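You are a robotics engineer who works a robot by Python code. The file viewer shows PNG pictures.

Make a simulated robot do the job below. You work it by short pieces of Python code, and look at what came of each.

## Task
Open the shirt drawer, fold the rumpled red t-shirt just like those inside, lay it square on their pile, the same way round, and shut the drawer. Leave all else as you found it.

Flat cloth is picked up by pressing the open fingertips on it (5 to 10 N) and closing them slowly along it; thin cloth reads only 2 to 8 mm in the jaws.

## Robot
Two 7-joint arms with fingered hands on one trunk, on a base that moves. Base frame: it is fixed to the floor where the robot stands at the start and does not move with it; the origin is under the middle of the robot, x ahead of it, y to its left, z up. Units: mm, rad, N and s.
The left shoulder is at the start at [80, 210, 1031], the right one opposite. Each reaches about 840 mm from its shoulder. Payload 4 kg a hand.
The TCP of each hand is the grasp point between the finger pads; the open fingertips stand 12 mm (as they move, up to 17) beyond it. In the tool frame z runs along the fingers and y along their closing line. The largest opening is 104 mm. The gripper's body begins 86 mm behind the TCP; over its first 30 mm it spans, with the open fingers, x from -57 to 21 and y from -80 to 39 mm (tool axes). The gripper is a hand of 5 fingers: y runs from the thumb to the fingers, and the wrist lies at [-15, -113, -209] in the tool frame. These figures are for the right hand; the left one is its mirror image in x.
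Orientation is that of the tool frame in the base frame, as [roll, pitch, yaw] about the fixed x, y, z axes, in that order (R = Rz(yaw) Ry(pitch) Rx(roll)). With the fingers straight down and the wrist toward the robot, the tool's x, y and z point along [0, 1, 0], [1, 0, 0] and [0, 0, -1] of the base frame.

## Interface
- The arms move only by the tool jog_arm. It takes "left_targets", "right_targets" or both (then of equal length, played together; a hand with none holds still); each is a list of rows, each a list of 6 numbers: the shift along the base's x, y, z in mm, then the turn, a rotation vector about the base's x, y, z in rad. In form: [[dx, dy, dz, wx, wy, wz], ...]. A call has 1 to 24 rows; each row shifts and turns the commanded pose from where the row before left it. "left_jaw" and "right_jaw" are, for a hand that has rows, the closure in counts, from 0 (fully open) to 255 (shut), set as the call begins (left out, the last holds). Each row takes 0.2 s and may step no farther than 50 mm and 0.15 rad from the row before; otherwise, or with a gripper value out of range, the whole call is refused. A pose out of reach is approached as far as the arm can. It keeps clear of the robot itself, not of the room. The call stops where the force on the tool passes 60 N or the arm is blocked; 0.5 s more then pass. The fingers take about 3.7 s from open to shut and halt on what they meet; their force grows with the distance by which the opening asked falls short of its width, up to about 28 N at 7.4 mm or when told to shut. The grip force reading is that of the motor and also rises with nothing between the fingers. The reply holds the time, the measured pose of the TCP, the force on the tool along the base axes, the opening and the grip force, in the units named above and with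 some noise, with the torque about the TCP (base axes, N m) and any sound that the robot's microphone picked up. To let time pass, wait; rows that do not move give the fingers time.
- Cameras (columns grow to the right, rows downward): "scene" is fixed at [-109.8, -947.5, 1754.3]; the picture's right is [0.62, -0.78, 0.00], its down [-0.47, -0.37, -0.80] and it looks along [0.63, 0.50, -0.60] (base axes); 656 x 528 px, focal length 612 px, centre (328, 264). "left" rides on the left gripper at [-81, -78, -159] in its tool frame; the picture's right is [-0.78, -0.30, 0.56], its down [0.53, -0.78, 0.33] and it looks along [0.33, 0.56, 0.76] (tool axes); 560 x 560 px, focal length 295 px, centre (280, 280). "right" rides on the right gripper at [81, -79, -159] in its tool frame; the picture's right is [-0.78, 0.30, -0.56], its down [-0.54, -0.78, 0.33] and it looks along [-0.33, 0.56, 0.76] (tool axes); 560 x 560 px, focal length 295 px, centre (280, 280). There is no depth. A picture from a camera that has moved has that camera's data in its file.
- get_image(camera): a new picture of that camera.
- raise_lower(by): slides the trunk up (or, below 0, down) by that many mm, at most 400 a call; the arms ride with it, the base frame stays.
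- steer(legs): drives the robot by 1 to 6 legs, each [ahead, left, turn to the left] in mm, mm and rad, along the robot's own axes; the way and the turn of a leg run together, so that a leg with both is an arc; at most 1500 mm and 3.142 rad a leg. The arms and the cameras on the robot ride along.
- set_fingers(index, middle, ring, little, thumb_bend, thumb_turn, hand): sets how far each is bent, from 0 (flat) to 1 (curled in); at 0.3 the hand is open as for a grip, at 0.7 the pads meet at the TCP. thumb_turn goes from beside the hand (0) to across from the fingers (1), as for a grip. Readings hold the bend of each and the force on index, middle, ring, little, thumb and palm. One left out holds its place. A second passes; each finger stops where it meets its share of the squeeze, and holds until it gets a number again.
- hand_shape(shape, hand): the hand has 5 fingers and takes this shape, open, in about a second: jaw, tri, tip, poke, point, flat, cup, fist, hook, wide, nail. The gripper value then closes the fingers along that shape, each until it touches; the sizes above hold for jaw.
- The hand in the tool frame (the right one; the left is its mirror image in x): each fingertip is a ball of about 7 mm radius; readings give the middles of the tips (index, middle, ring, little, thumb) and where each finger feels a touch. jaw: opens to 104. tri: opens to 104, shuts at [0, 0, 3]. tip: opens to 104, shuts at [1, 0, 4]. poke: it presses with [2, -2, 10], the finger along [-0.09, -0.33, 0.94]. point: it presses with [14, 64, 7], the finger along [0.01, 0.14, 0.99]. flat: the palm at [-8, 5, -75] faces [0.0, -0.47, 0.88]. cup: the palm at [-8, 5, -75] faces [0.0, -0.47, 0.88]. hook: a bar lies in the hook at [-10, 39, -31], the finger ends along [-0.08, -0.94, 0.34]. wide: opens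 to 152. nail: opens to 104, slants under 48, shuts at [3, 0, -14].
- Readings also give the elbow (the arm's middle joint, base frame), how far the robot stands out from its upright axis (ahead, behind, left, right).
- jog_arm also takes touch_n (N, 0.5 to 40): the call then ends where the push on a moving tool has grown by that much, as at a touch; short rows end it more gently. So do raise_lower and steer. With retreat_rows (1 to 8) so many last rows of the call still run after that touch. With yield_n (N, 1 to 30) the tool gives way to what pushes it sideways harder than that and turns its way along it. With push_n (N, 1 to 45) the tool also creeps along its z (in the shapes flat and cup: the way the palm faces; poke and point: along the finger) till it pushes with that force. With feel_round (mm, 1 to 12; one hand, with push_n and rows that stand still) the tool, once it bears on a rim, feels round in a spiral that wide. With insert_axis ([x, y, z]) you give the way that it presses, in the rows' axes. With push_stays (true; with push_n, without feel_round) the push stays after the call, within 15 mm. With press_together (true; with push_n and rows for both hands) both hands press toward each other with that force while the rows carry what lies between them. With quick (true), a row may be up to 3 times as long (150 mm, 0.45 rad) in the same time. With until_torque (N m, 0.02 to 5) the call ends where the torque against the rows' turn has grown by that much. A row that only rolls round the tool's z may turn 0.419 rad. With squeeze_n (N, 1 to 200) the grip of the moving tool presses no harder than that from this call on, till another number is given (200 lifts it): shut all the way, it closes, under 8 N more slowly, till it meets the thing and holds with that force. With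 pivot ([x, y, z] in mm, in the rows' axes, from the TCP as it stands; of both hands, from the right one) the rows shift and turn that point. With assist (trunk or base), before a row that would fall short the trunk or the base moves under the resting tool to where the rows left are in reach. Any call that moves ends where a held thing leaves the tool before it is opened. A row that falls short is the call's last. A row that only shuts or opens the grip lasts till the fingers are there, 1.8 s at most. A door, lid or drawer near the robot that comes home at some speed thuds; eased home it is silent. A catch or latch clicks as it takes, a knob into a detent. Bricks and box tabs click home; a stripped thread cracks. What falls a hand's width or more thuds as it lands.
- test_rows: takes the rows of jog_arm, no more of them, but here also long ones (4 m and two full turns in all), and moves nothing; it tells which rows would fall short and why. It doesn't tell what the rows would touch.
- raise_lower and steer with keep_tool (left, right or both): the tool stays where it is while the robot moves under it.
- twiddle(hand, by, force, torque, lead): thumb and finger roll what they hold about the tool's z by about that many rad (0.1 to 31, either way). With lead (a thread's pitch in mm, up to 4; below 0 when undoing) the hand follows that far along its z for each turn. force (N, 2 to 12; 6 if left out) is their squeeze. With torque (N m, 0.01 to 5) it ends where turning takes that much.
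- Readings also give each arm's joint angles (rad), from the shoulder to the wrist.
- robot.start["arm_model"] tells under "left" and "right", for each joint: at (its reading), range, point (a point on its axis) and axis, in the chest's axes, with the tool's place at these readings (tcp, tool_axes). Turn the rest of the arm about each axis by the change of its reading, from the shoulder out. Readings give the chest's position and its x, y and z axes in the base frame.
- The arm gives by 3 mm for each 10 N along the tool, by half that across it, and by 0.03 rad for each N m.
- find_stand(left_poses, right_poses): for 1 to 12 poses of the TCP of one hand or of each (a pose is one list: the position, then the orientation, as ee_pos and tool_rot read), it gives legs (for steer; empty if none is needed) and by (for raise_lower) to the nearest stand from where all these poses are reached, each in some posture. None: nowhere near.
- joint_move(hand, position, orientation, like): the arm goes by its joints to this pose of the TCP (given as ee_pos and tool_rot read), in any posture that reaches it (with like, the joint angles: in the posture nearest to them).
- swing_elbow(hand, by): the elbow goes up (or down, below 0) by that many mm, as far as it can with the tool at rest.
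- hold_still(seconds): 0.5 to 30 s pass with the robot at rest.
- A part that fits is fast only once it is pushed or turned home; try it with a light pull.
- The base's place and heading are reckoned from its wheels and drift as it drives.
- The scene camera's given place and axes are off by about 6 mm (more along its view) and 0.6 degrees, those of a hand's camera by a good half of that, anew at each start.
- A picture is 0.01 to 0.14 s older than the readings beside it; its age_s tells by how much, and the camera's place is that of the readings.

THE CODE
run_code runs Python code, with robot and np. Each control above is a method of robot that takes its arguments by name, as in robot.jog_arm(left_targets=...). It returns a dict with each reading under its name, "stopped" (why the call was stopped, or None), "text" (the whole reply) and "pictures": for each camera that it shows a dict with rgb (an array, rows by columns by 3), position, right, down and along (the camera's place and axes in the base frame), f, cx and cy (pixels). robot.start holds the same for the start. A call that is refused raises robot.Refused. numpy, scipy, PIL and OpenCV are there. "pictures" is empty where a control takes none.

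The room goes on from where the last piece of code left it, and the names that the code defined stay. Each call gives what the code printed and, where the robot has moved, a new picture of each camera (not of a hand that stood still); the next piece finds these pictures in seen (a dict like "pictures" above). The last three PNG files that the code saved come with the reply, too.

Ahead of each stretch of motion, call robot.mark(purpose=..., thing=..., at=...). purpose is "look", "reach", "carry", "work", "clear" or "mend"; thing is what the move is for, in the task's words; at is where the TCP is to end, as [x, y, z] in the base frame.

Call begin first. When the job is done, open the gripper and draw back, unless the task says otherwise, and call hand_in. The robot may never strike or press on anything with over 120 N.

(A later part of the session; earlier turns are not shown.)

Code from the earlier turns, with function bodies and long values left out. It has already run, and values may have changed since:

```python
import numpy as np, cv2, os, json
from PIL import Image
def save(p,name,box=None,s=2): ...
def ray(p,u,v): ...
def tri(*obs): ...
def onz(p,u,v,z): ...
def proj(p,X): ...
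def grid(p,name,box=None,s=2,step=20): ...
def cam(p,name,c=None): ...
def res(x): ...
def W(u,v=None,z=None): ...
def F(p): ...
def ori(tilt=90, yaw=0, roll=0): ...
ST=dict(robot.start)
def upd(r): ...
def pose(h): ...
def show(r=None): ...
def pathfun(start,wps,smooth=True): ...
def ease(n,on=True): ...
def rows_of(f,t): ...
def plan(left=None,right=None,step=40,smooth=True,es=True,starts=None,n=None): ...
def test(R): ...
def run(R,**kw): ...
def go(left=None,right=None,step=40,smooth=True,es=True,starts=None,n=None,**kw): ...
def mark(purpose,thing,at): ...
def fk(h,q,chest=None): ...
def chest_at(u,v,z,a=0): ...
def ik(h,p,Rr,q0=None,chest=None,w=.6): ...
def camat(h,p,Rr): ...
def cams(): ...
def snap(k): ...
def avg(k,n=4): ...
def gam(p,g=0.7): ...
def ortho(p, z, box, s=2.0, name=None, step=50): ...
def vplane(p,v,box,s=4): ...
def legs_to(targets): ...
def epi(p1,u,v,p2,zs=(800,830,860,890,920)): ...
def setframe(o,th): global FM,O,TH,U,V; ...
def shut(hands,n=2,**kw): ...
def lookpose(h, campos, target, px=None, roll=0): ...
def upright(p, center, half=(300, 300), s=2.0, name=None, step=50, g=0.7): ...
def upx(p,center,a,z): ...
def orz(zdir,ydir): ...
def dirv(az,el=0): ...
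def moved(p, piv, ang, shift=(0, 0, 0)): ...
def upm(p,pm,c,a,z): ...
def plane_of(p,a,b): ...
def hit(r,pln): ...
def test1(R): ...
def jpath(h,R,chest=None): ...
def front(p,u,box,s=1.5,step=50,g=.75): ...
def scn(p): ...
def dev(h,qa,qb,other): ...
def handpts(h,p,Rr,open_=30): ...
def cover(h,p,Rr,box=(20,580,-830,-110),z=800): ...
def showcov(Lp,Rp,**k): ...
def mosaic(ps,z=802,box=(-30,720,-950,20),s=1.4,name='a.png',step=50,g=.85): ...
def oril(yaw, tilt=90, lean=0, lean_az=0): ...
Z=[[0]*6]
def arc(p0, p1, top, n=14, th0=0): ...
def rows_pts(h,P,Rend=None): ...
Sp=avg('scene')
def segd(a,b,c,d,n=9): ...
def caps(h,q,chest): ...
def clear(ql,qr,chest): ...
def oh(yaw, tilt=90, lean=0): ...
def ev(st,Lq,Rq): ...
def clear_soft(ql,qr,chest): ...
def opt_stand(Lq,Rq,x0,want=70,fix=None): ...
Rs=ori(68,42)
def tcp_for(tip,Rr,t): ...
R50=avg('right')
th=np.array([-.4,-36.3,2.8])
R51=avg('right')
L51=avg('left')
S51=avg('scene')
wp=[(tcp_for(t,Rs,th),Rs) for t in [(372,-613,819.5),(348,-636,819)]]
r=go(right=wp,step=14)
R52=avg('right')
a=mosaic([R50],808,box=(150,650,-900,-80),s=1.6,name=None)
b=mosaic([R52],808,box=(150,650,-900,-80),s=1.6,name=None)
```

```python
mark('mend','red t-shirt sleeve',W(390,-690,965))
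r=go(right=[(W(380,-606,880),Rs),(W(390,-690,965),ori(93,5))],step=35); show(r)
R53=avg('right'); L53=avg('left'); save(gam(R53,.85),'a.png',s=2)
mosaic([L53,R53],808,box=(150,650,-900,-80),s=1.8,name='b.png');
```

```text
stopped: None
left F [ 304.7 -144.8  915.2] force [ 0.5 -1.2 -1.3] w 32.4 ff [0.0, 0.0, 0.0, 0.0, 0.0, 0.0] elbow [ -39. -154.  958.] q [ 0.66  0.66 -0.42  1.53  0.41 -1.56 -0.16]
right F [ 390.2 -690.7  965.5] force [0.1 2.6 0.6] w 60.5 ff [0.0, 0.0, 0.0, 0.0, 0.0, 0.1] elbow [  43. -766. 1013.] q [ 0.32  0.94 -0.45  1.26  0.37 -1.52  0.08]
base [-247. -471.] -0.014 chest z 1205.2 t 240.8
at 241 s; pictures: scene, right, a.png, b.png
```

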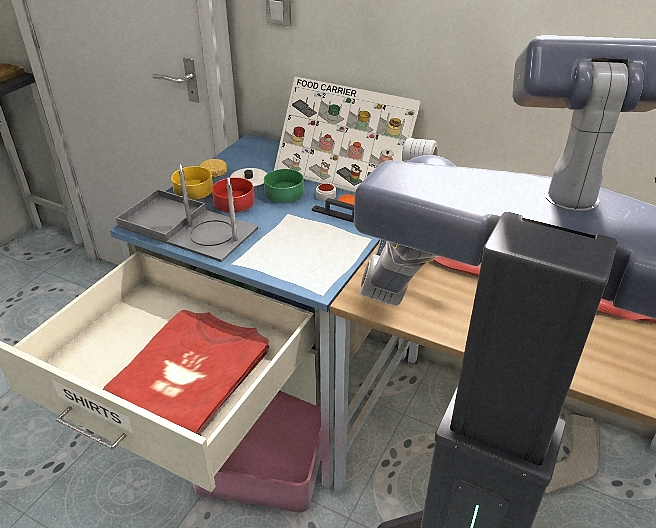

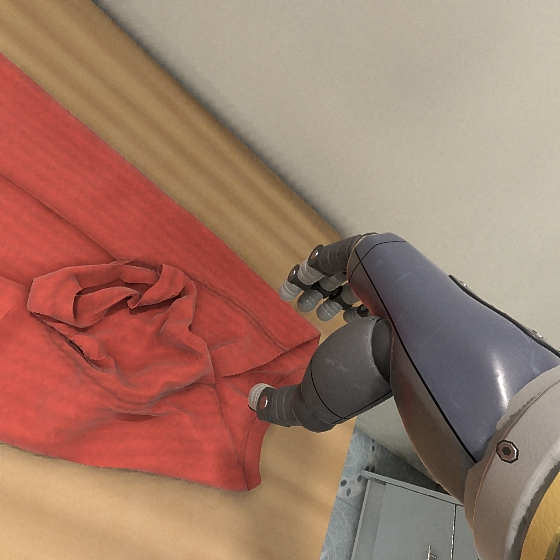

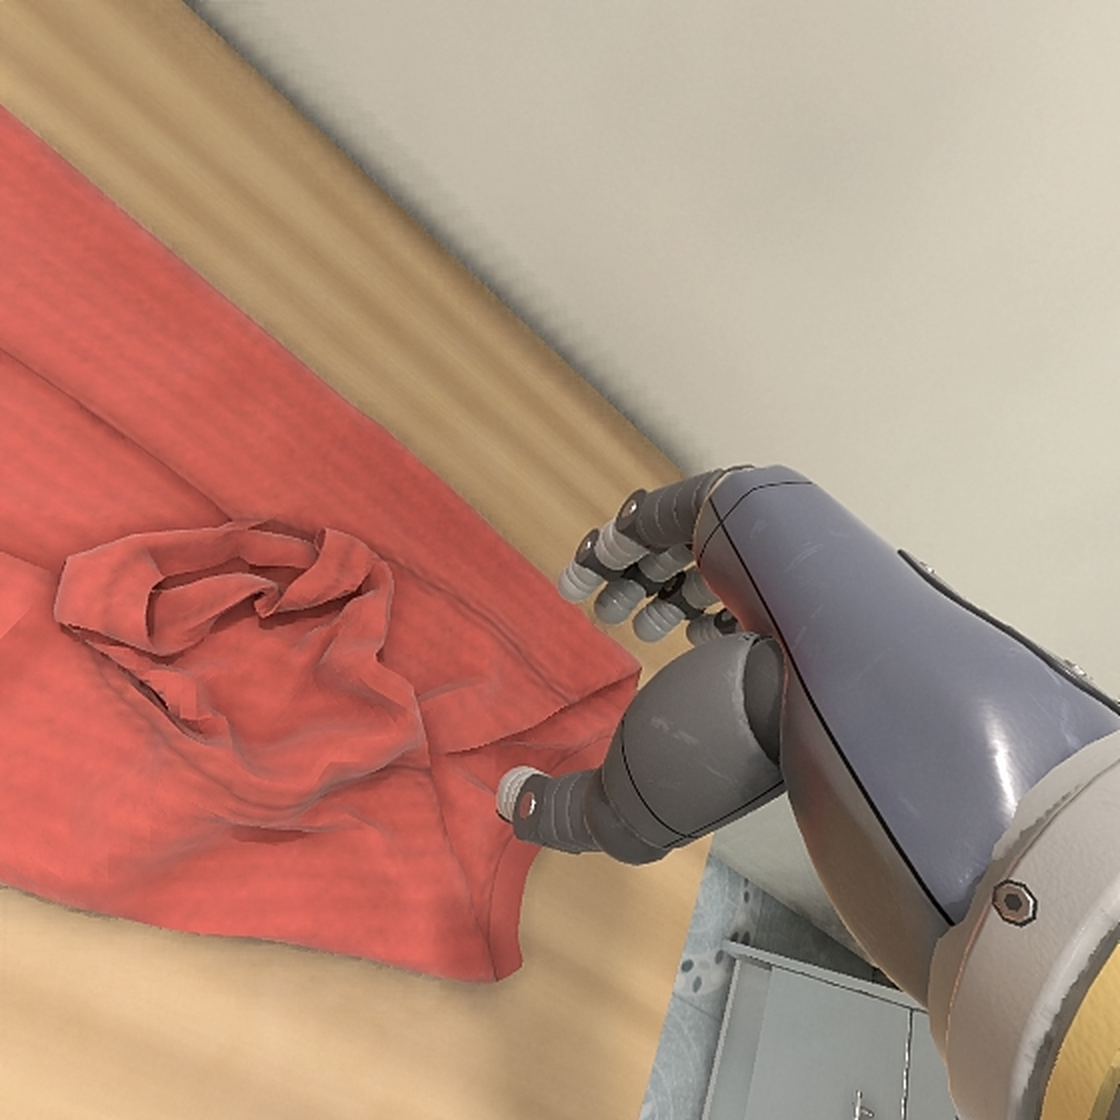

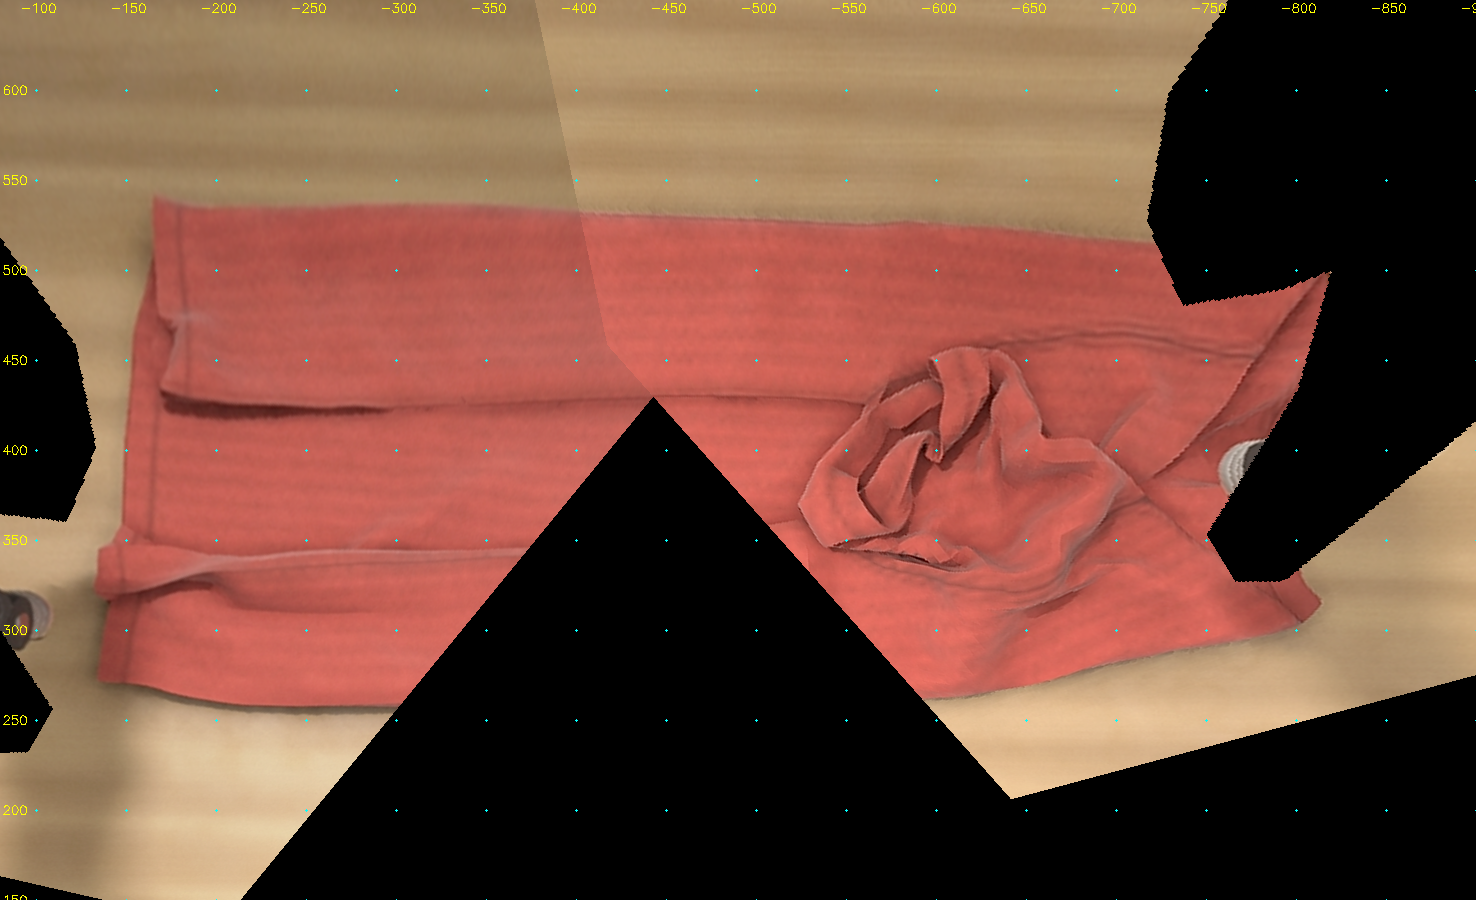

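```python
Rs=ori(90,42); p1=W(400,-597,875)
R=plan(right=[(p1,Rs)],step=35); print(test1(R))
mark('mend','red t-shirt sleeve',p1)
r=run(R,right_jaw=180); show(r); print(ST['right_fingertips'])
R54=avg('right'); save(gam(R54,.85),'c.png',s=2)
def roi(p,c,r=85):
    m=proj(p,W(*c)); k=295/np.linalg.norm(W(*c)-p['position']); r=int(r*k); x,y=int(m[0]),int(m[1])
    return (max(0,x-r),max(0,y-r),min(560,x+r),min(560,y+r))
b=roi(R54,(395,-600,825),100); grid(gam(R54,.85),'a.png',box=b,s=1200/(b[2]-b[0]),step=10)
b=roi(R53,(395,-600,825),105); grid(gam(R53,.85),'b.png',box=b,s=1200/(b[2]-b[0]),step=10)
```

```text
every row is in reach
stopped: None
left F [ 304.8 -144.6  915.1] force [-0.1 -0.8 -0.6] w 32.4 ff [0.0, 0.0, 0.0, 0.1, 0.1, 0.0] elbow [ -39. -154.  958.] q [ 0.66  0.66 -0.42  1.53  0.41 -1.56 -0.16]
right F [ 400.  -596.   874.9] force [-0.6  0.9 -0.2] w 29.6 ff [0.1, 0.0, 0.0, 0.0, 0.0, 0.0] elbow [  40. -742. 1001.] q [ 0.22  0.88 -0.48  0.98  0.72 -1.24 -0.58]
base [-247. -471.] -0.014 chest z 1205.2 t 242.6
[[6.4, 22.9, 4.4], [-11.2, 23.3, 4.3], [-27.3, 23.4, 0.1], [-43.2, 24.6, -11.1], [0.5, -22.9, 2.6]]
at 243 s; pictures: scene, right, c.png, a.png, b.png
```

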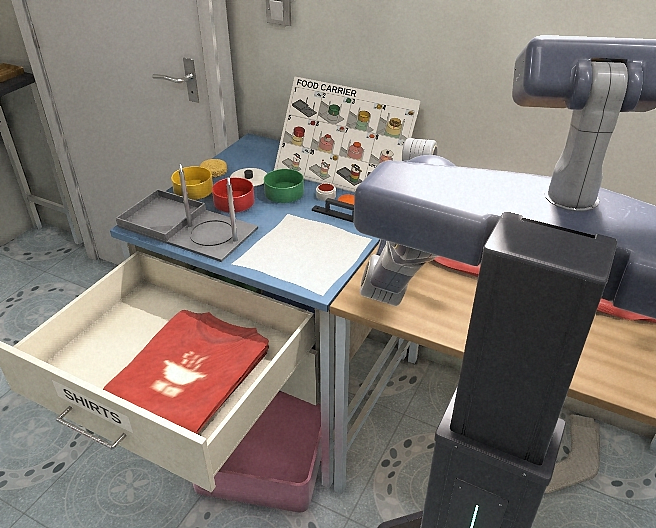

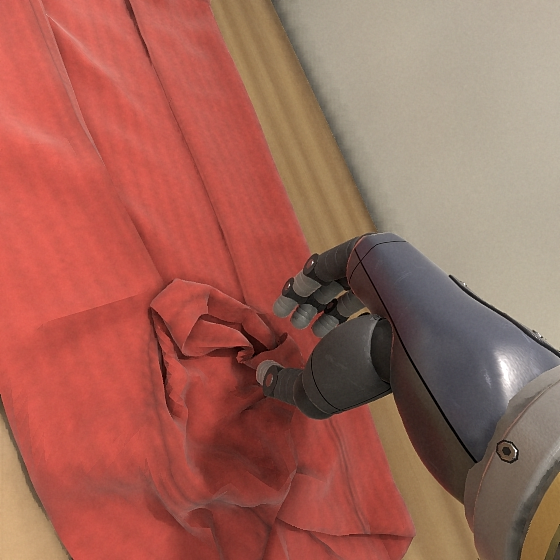

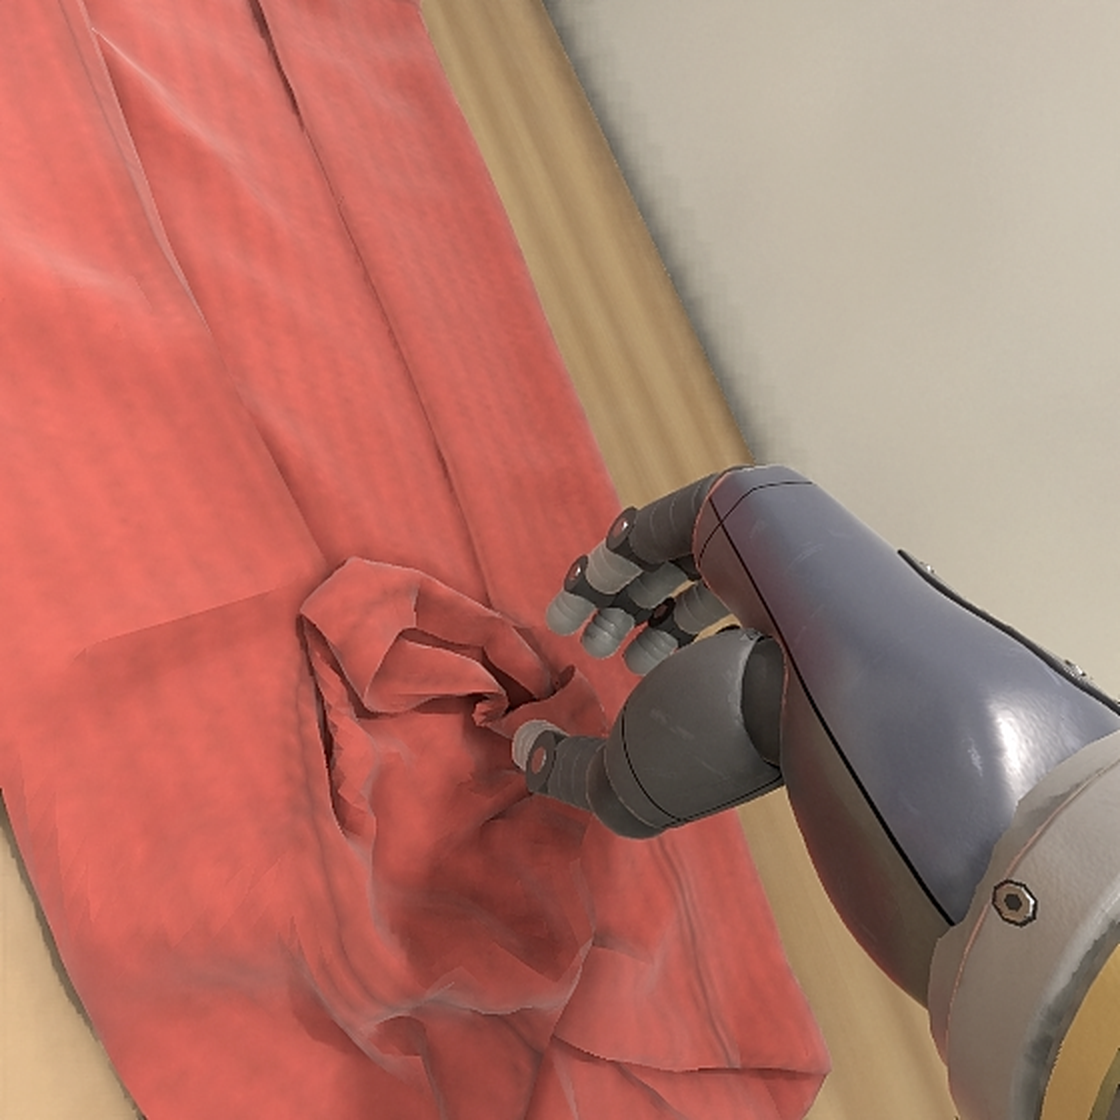

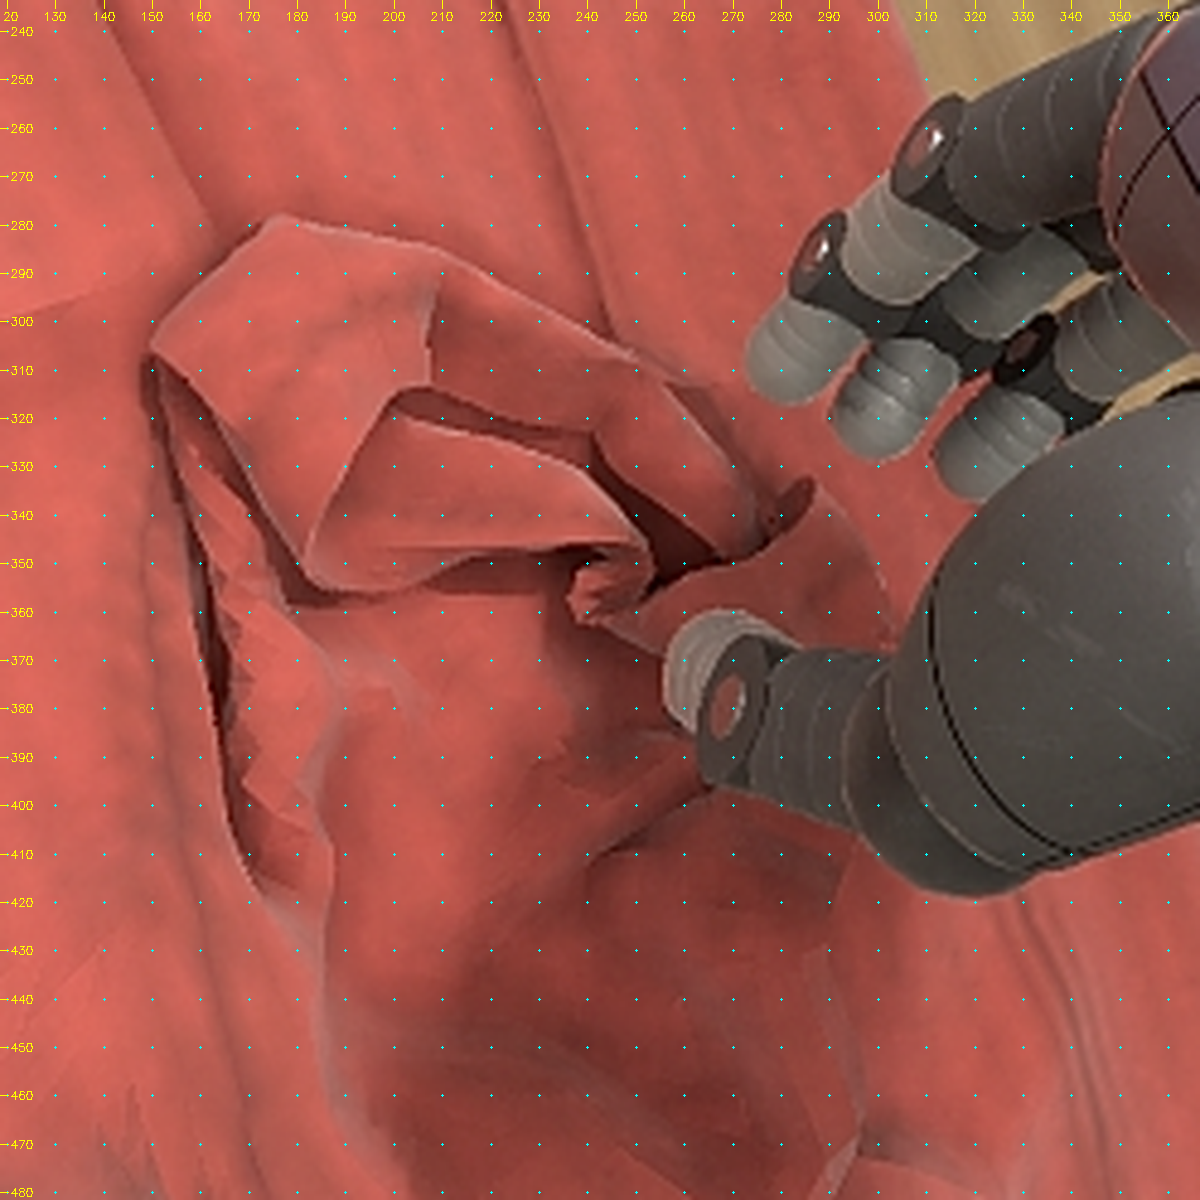

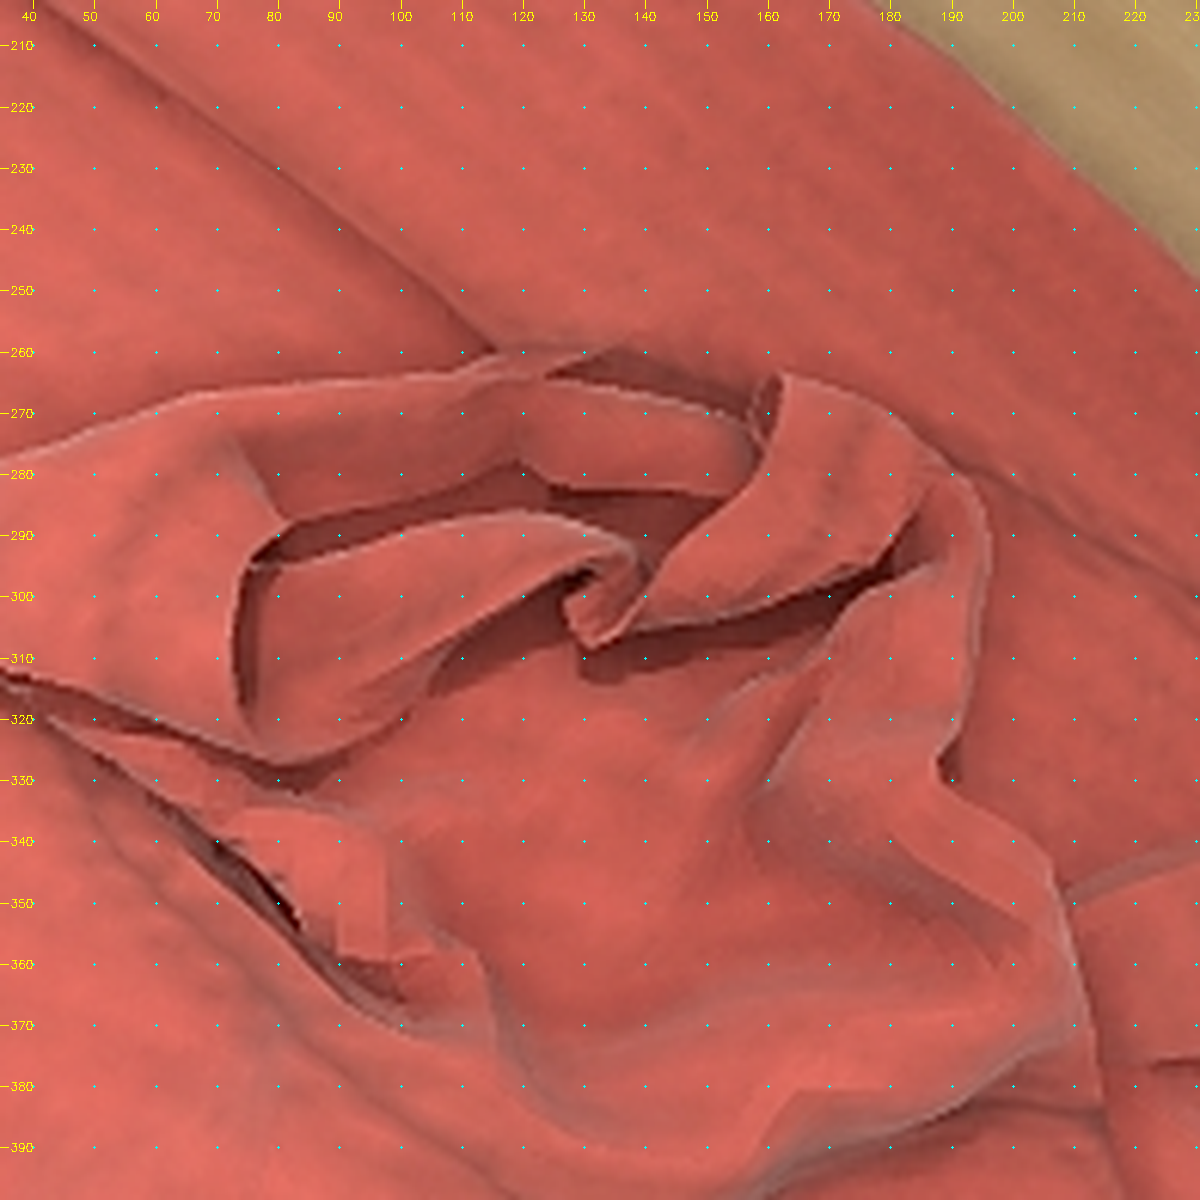

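```python
for nm,a,b in [('armpit far',(246,303),(115,260)),('notch',(207,313),(81,288)),('rim low corner',(186,355),(80,327)),('curl tip',(240,362),(131,308)),('curl top',(248,347),(132,294)),('low rim kink',(241,323),(119,278)),('slit top',(286,333),(163,264)),('slit bot',(267,350),(154,284)),('corner',(150,306),(30,311)),('ridge',(297,467),(205,345)),('far shoulder',(414,537),(319,336))]:
    x,e=tri((R54,*a),(R53,*b)); print(nm,F(x).round(),e)
# dense heights by plane sweep
def sweep(pa,pb,box,zs,s=1.5,win=13):
    C=[]
    for z in zs:
        a=cv2.cvtColor(ortho(pa,z,box,s,None,0),cv2.COLOR_RGB2GRAY).astype(np.float32); b=cv2.cvtColor(ortho(pb,z,box,s,None,0),cv2.COLOR_RGB2GRAY).astype(np.float32)
        g=lambda x:cv2.GaussianBlur(x,(0,0),win/3)
        a-=g(a); b-=g(b); C.append(g(a*b)/np.sqrt(g(a*a)*g(b*b)+.5))
    C=np.array(C); return np.array(zs)[C.argmax(0)],C.max(0)
box=(290,480,-740,-510); H,Q=sweep(R54,R53,box,list(range(800,848,2)),2,22)
im=ortho(gam(R53,.85),820,box,5,None,50)
for i in range(10,H.shape[0],20):
    for j in range(10,H.shape[1],20):
        if Q[i,j]>.55: cv2.putText(im,str(H[i,j]-800),(int(j*2.5)-8,int(i*2.5)+4),0,.45,(255,255,255),1)
Image.fromarray(im).save('a.png')
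```

```text
armpit far [ 424. -559.  811.] [1.1, 1.1]
notch [ 381. -558.  823.] [0.4, 0.4]
rim low corner [ 352. -582.  836.] [0.2, 0.2]
curl tip [ 388. -602.  831.] [0.7, 0.7]
curl top [ 400. -594.  829.] [0.8, 0.8]
low rim kink [ 410. -574.  814.] [0.9, 0.9]
slit top [ 448. -597.  817.] [1.0, 1.0]
slit bot [ 426. -604.  812.] [0.5, 0.5]
corner [ 345. -541.  816.] [1.2, 1.2]
ridge [ 391. -676.  851.] [0.8, 0.8]
far shoulder [ 493. -808.  821.] [0.9, 0.9]
at 243 s; pictures: a.png
```

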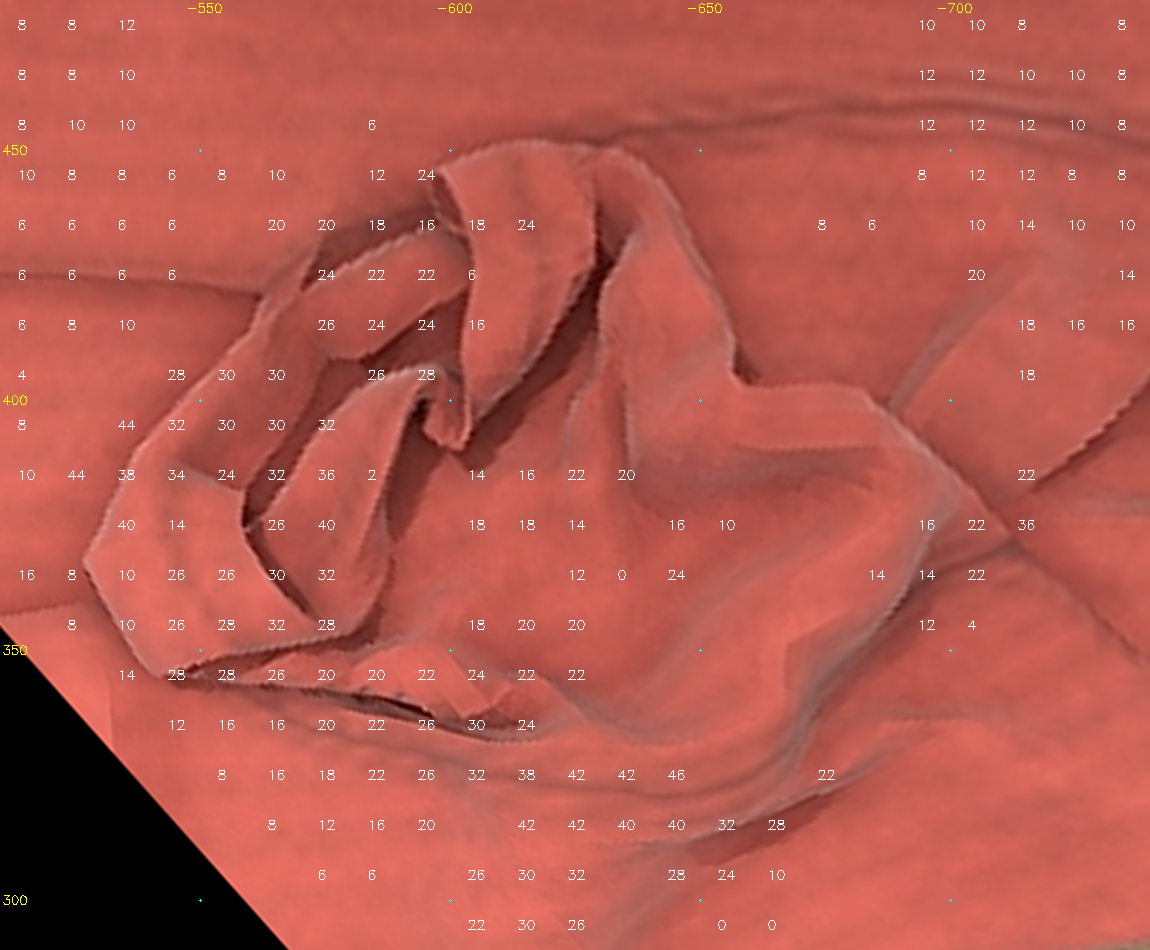

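```python
p1=W(400,-591,831)
mark('mend','red t-shirt sleeve',p1)
r=go(right=[(p1,Rs)],step=15,right_jaw=168)
r=upd(robot.jog_arm(right_targets=Z*8,right_jaw=255)); show(r)
R55=avg('right')
mark('mend','red t-shirt sleeve',W(392,-600,885))
r=go(right=[(W(392,-600,885),Rs)],step=20); show(r)
R56=avg('right')
Image.fromarray(np.hstack([gam(R55,.85)['rgb'],gam(R56,.85)['rgb']])).resize((1680,840),Image.LANCZOS).save('a.png')
```

```text
stopped: None
left F [ 304.8 -144.6  915.1] force [ 1.1 -0.4 -0.4] w 32.4 ff [0.0, 0.1, 0.0, 0.0, 0.0, 0.0] elbow [ -39. -154.  958.] q [ 0.66  0.66 -0.42  1.53  0.41 -1.56 -0.16]
right F [ 399.7 -591.7  830.9] force [-0.   1.   0.1] w 0.0 ff [0.0, 0.1, 0.1, 0.0, 0.1, 0.0] elbow [  31. -736.  991.] q [ 0.19  0.84 -0.47  0.91  0.72 -1.13 -0.63]
base [-247. -471.] -0.014 chest z 1205.2 t 247.0
stopped: None
left F [ 304.7 -144.6  915.1] force [ 1.2 -1.  -1.4] w 32.4 ff [0.1, 0.1, 0.0, 0.2, 0.1, 0.1] elbow [ -39. -155.  958.] q [ 0.66  0.66 -0.42  1.53  0.41 -1.56 -0.16]
right F [ 391.7 -600.4  885.4] force [-0.4  1.  -0.6] w 0.0 ff [0.0, 0.0, 0.0, 0.1, 0.1, 0.0] elbow [  36. -749. 1000.] q [ 0.25  0.87 -0.5   1.05  0.72 -1.27 -0.55]
base [-247. -471.] -0.014 chest z 1206.1 t 248.0
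at 248 s; pictures: scene, right, a.png
```

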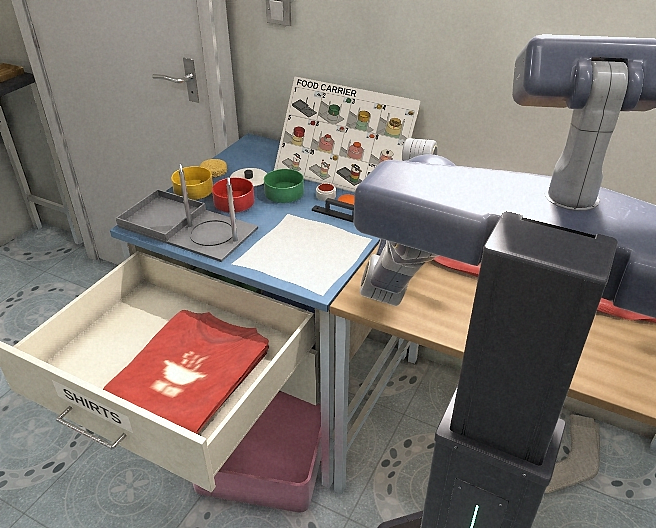

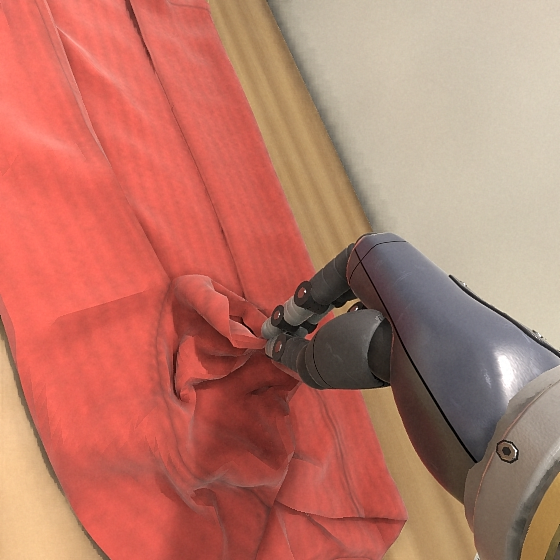

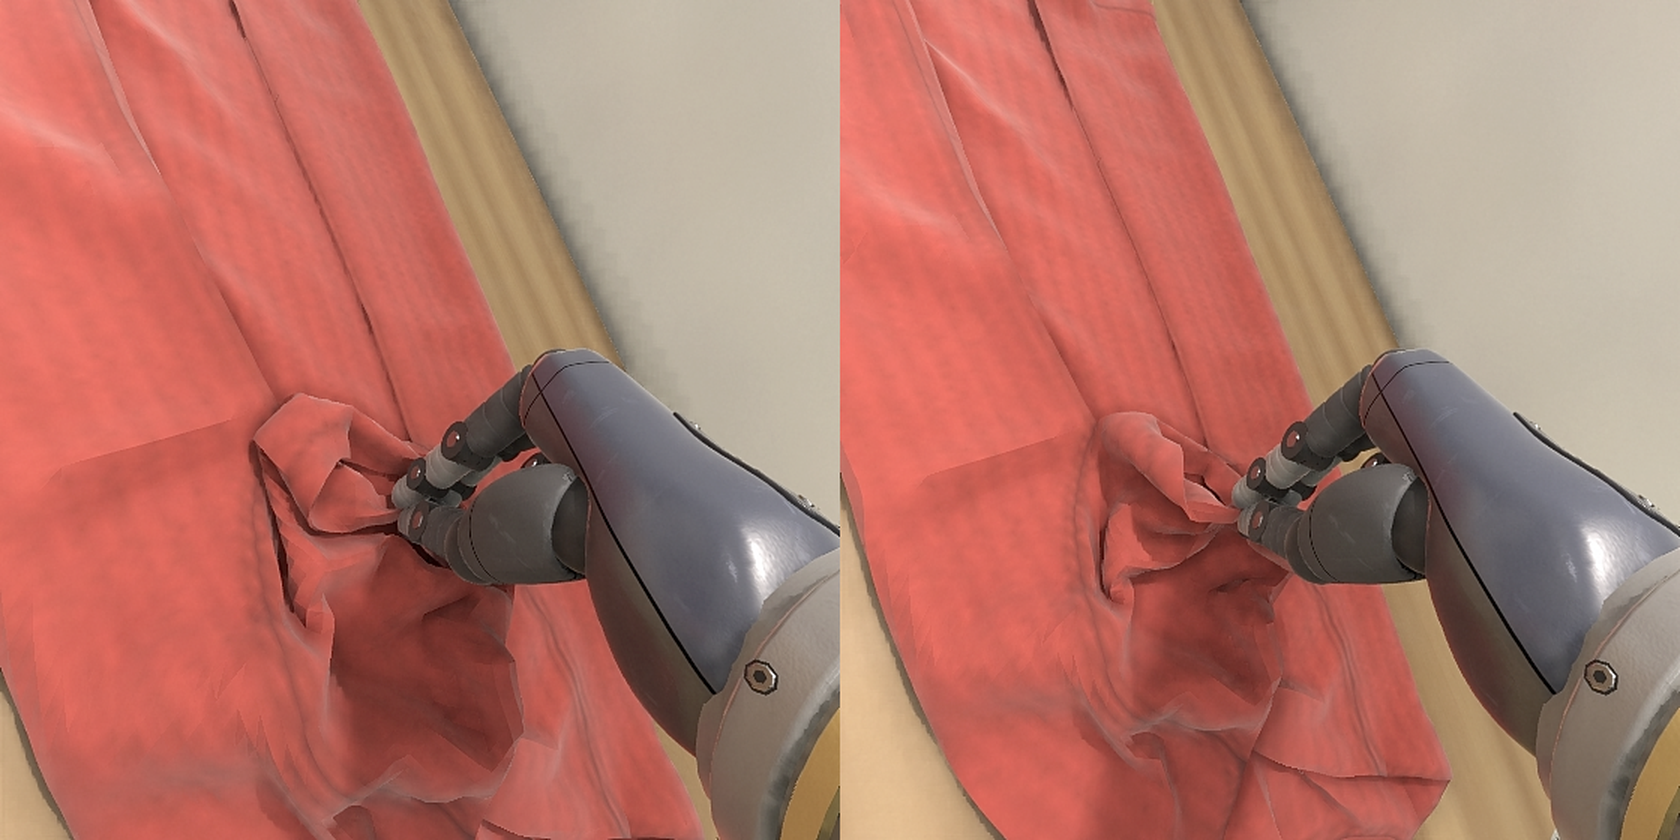

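```python
p1=W(255,-612,990)
R=plan(right=[(W(340,-605,955),ori(88,35)),(p1,ori(85,25))],step=30); print(test1(R))
mark('mend','red t-shirt sleeve',p1)
r=run(R); show(r)
R57=avg('right'); save(gam(R57,.85),'a.png',s=2)
mosaic([R57],806,box=(150,650,-900,-80),s=1.6,name='b.png');
```

```text
every row is in reach
stopped: None
left F [ 305.  -144.7  915. ] force [ 1.3 -0.7 -2.6] w 32.4 ff [0.0, 0.1, 0.0, 0.1, 0.0, 0.0] elbow [ -39. -155.  959.] q [ 0.66  0.66 -0.42  1.53  0.41 -1.56 -0.16]
right F [ 255.3 -611.8  990.2] force [ 1.3  2.  -0.1] w 0.0 ff [0.0, 0.1, 0.0, 0.1, 0.0, 0.0] elbow [ -28. -753.  952.] q [ 0.38  0.62 -0.5   1.91  0.48 -1.7  -0.05]
base [-247. -471.] -0.014 chest z 1206.2 t 249.9
at 250 s; pictures: scene, right, a.png, b.png
```

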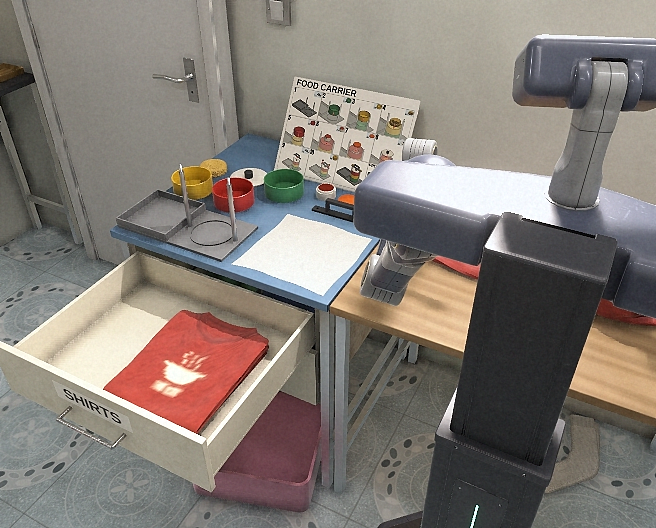

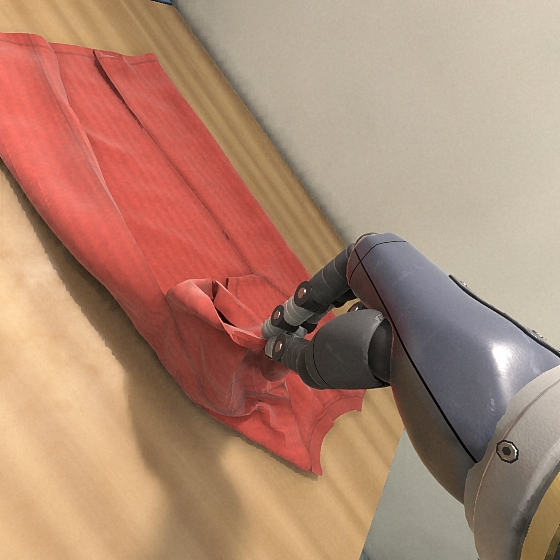

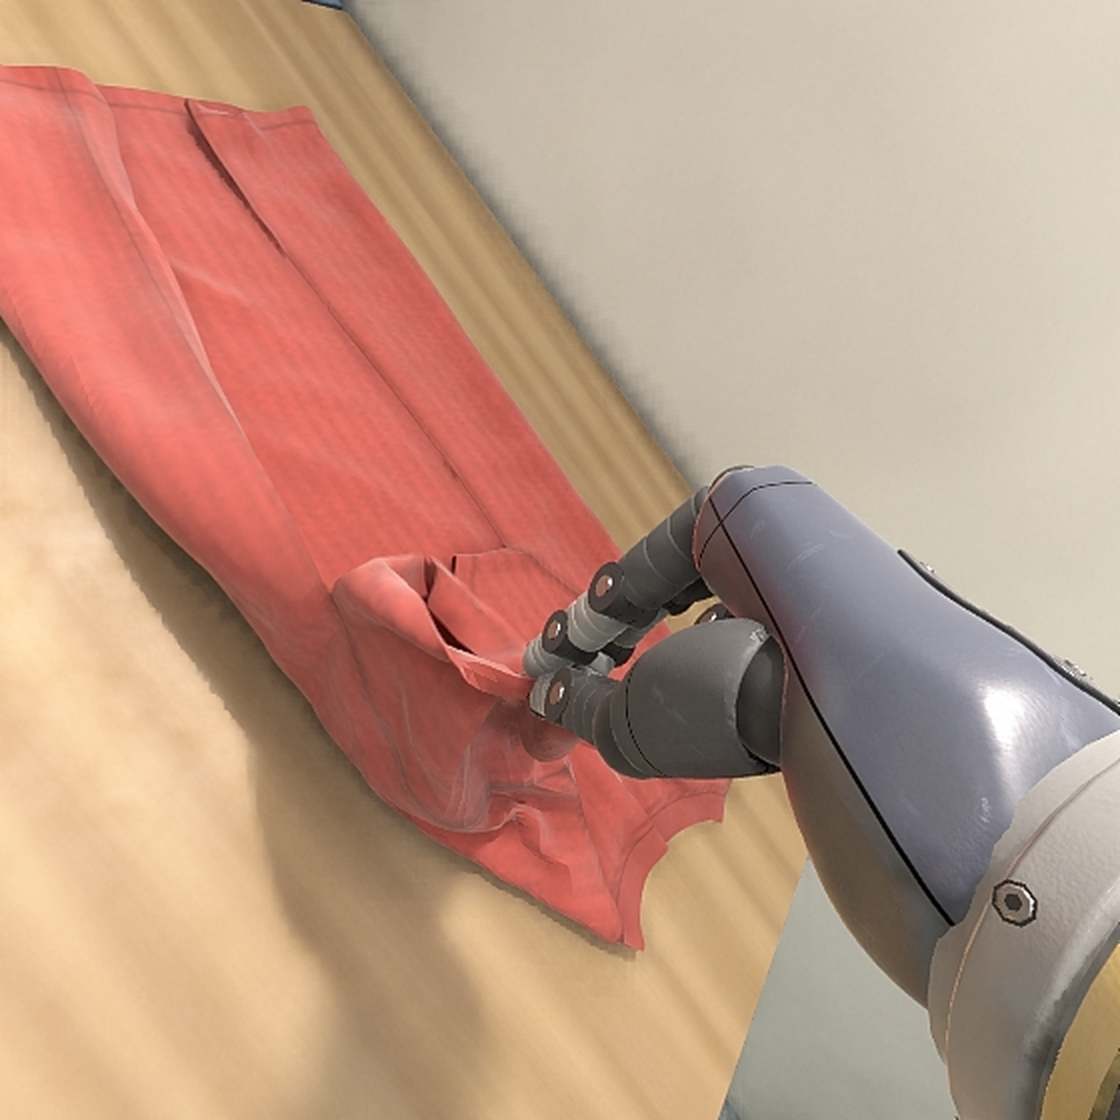

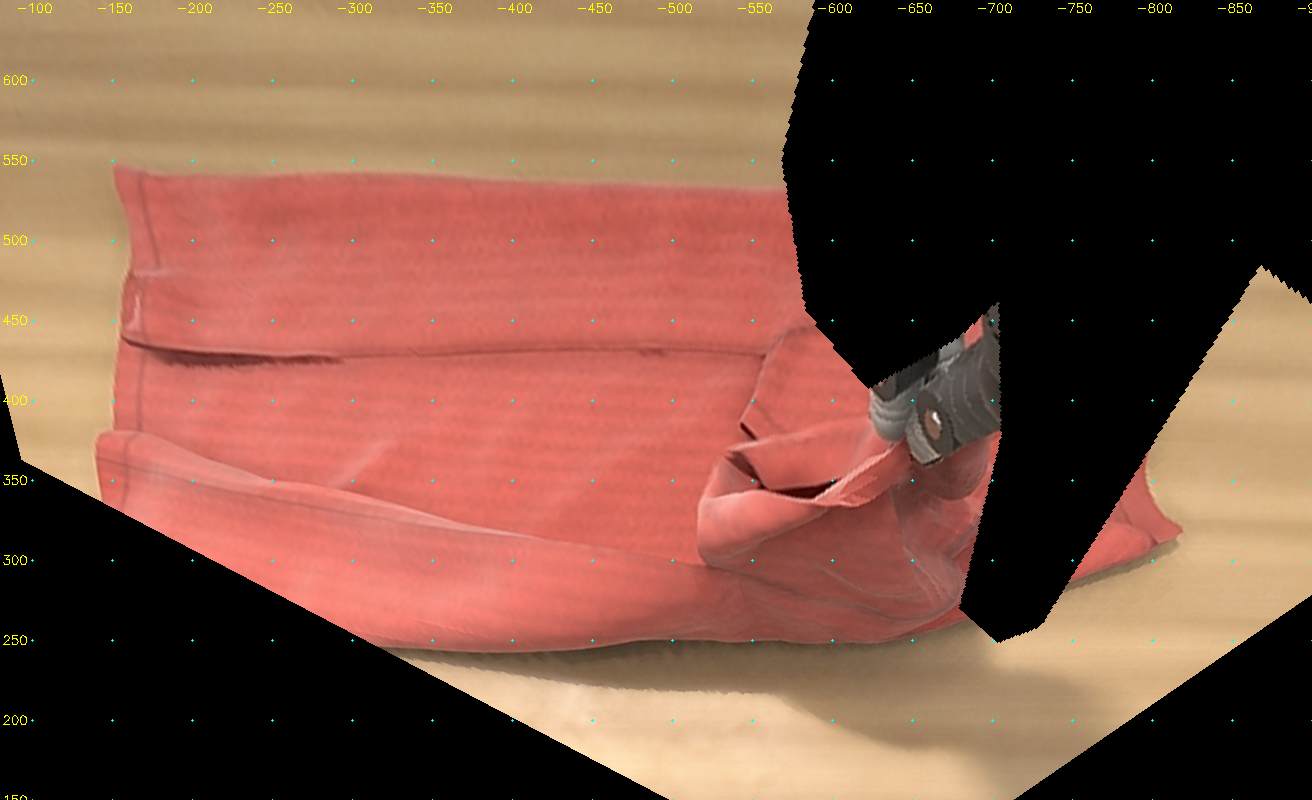

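```python
p1=W(165,-592,958)
R=plan(right=[(W(205,-600,982),ori(88,20)),(p1,ori(90,15))],step=22); print(test1(R))
mark('mend','red t-shirt sleeve',p1)
r=run(R); show(r)
R58=avg('right'); L58=avg('left'); save(gam(R58,.85),'a.png',s=2)
a=mosaic([L58],806,box=(100,600,-900,-80),s=1.6,name=None); b=mosaic([R58],804,box=(100,600,-900,-80),s=1.6,name=None)
Image.fromarray(np.vstack([a,b])).save('b.png')
```

```text
every row is in reach
stopped: None
left F [ 304.7 -144.5  915.1] force [-0.5 -0.4 -0.9] w 32.4 ff [0.0, 0.0, 0.0, 0.1, 0.0, 0.0] elbow [ -38. -154.  958.] q [ 0.66  0.66 -0.42  1.53  0.41 -1.56 -0.16]
right F [ 165.3 -591.6  958. ] force [1.4 1.2 0.5] w 0.0 ff [0.1, 0.1, 0.0, 0.0, 0.0, 0.0] elbow [ -89. -729.  920.] q [ 0.36  0.38 -0.64  2.2   0.2  -1.83  0.17]
base [-247. -471.] -0.014 chest z 1205.3 t 251.7
at 252 s; pictures: scene, right, a.png, b.png
```

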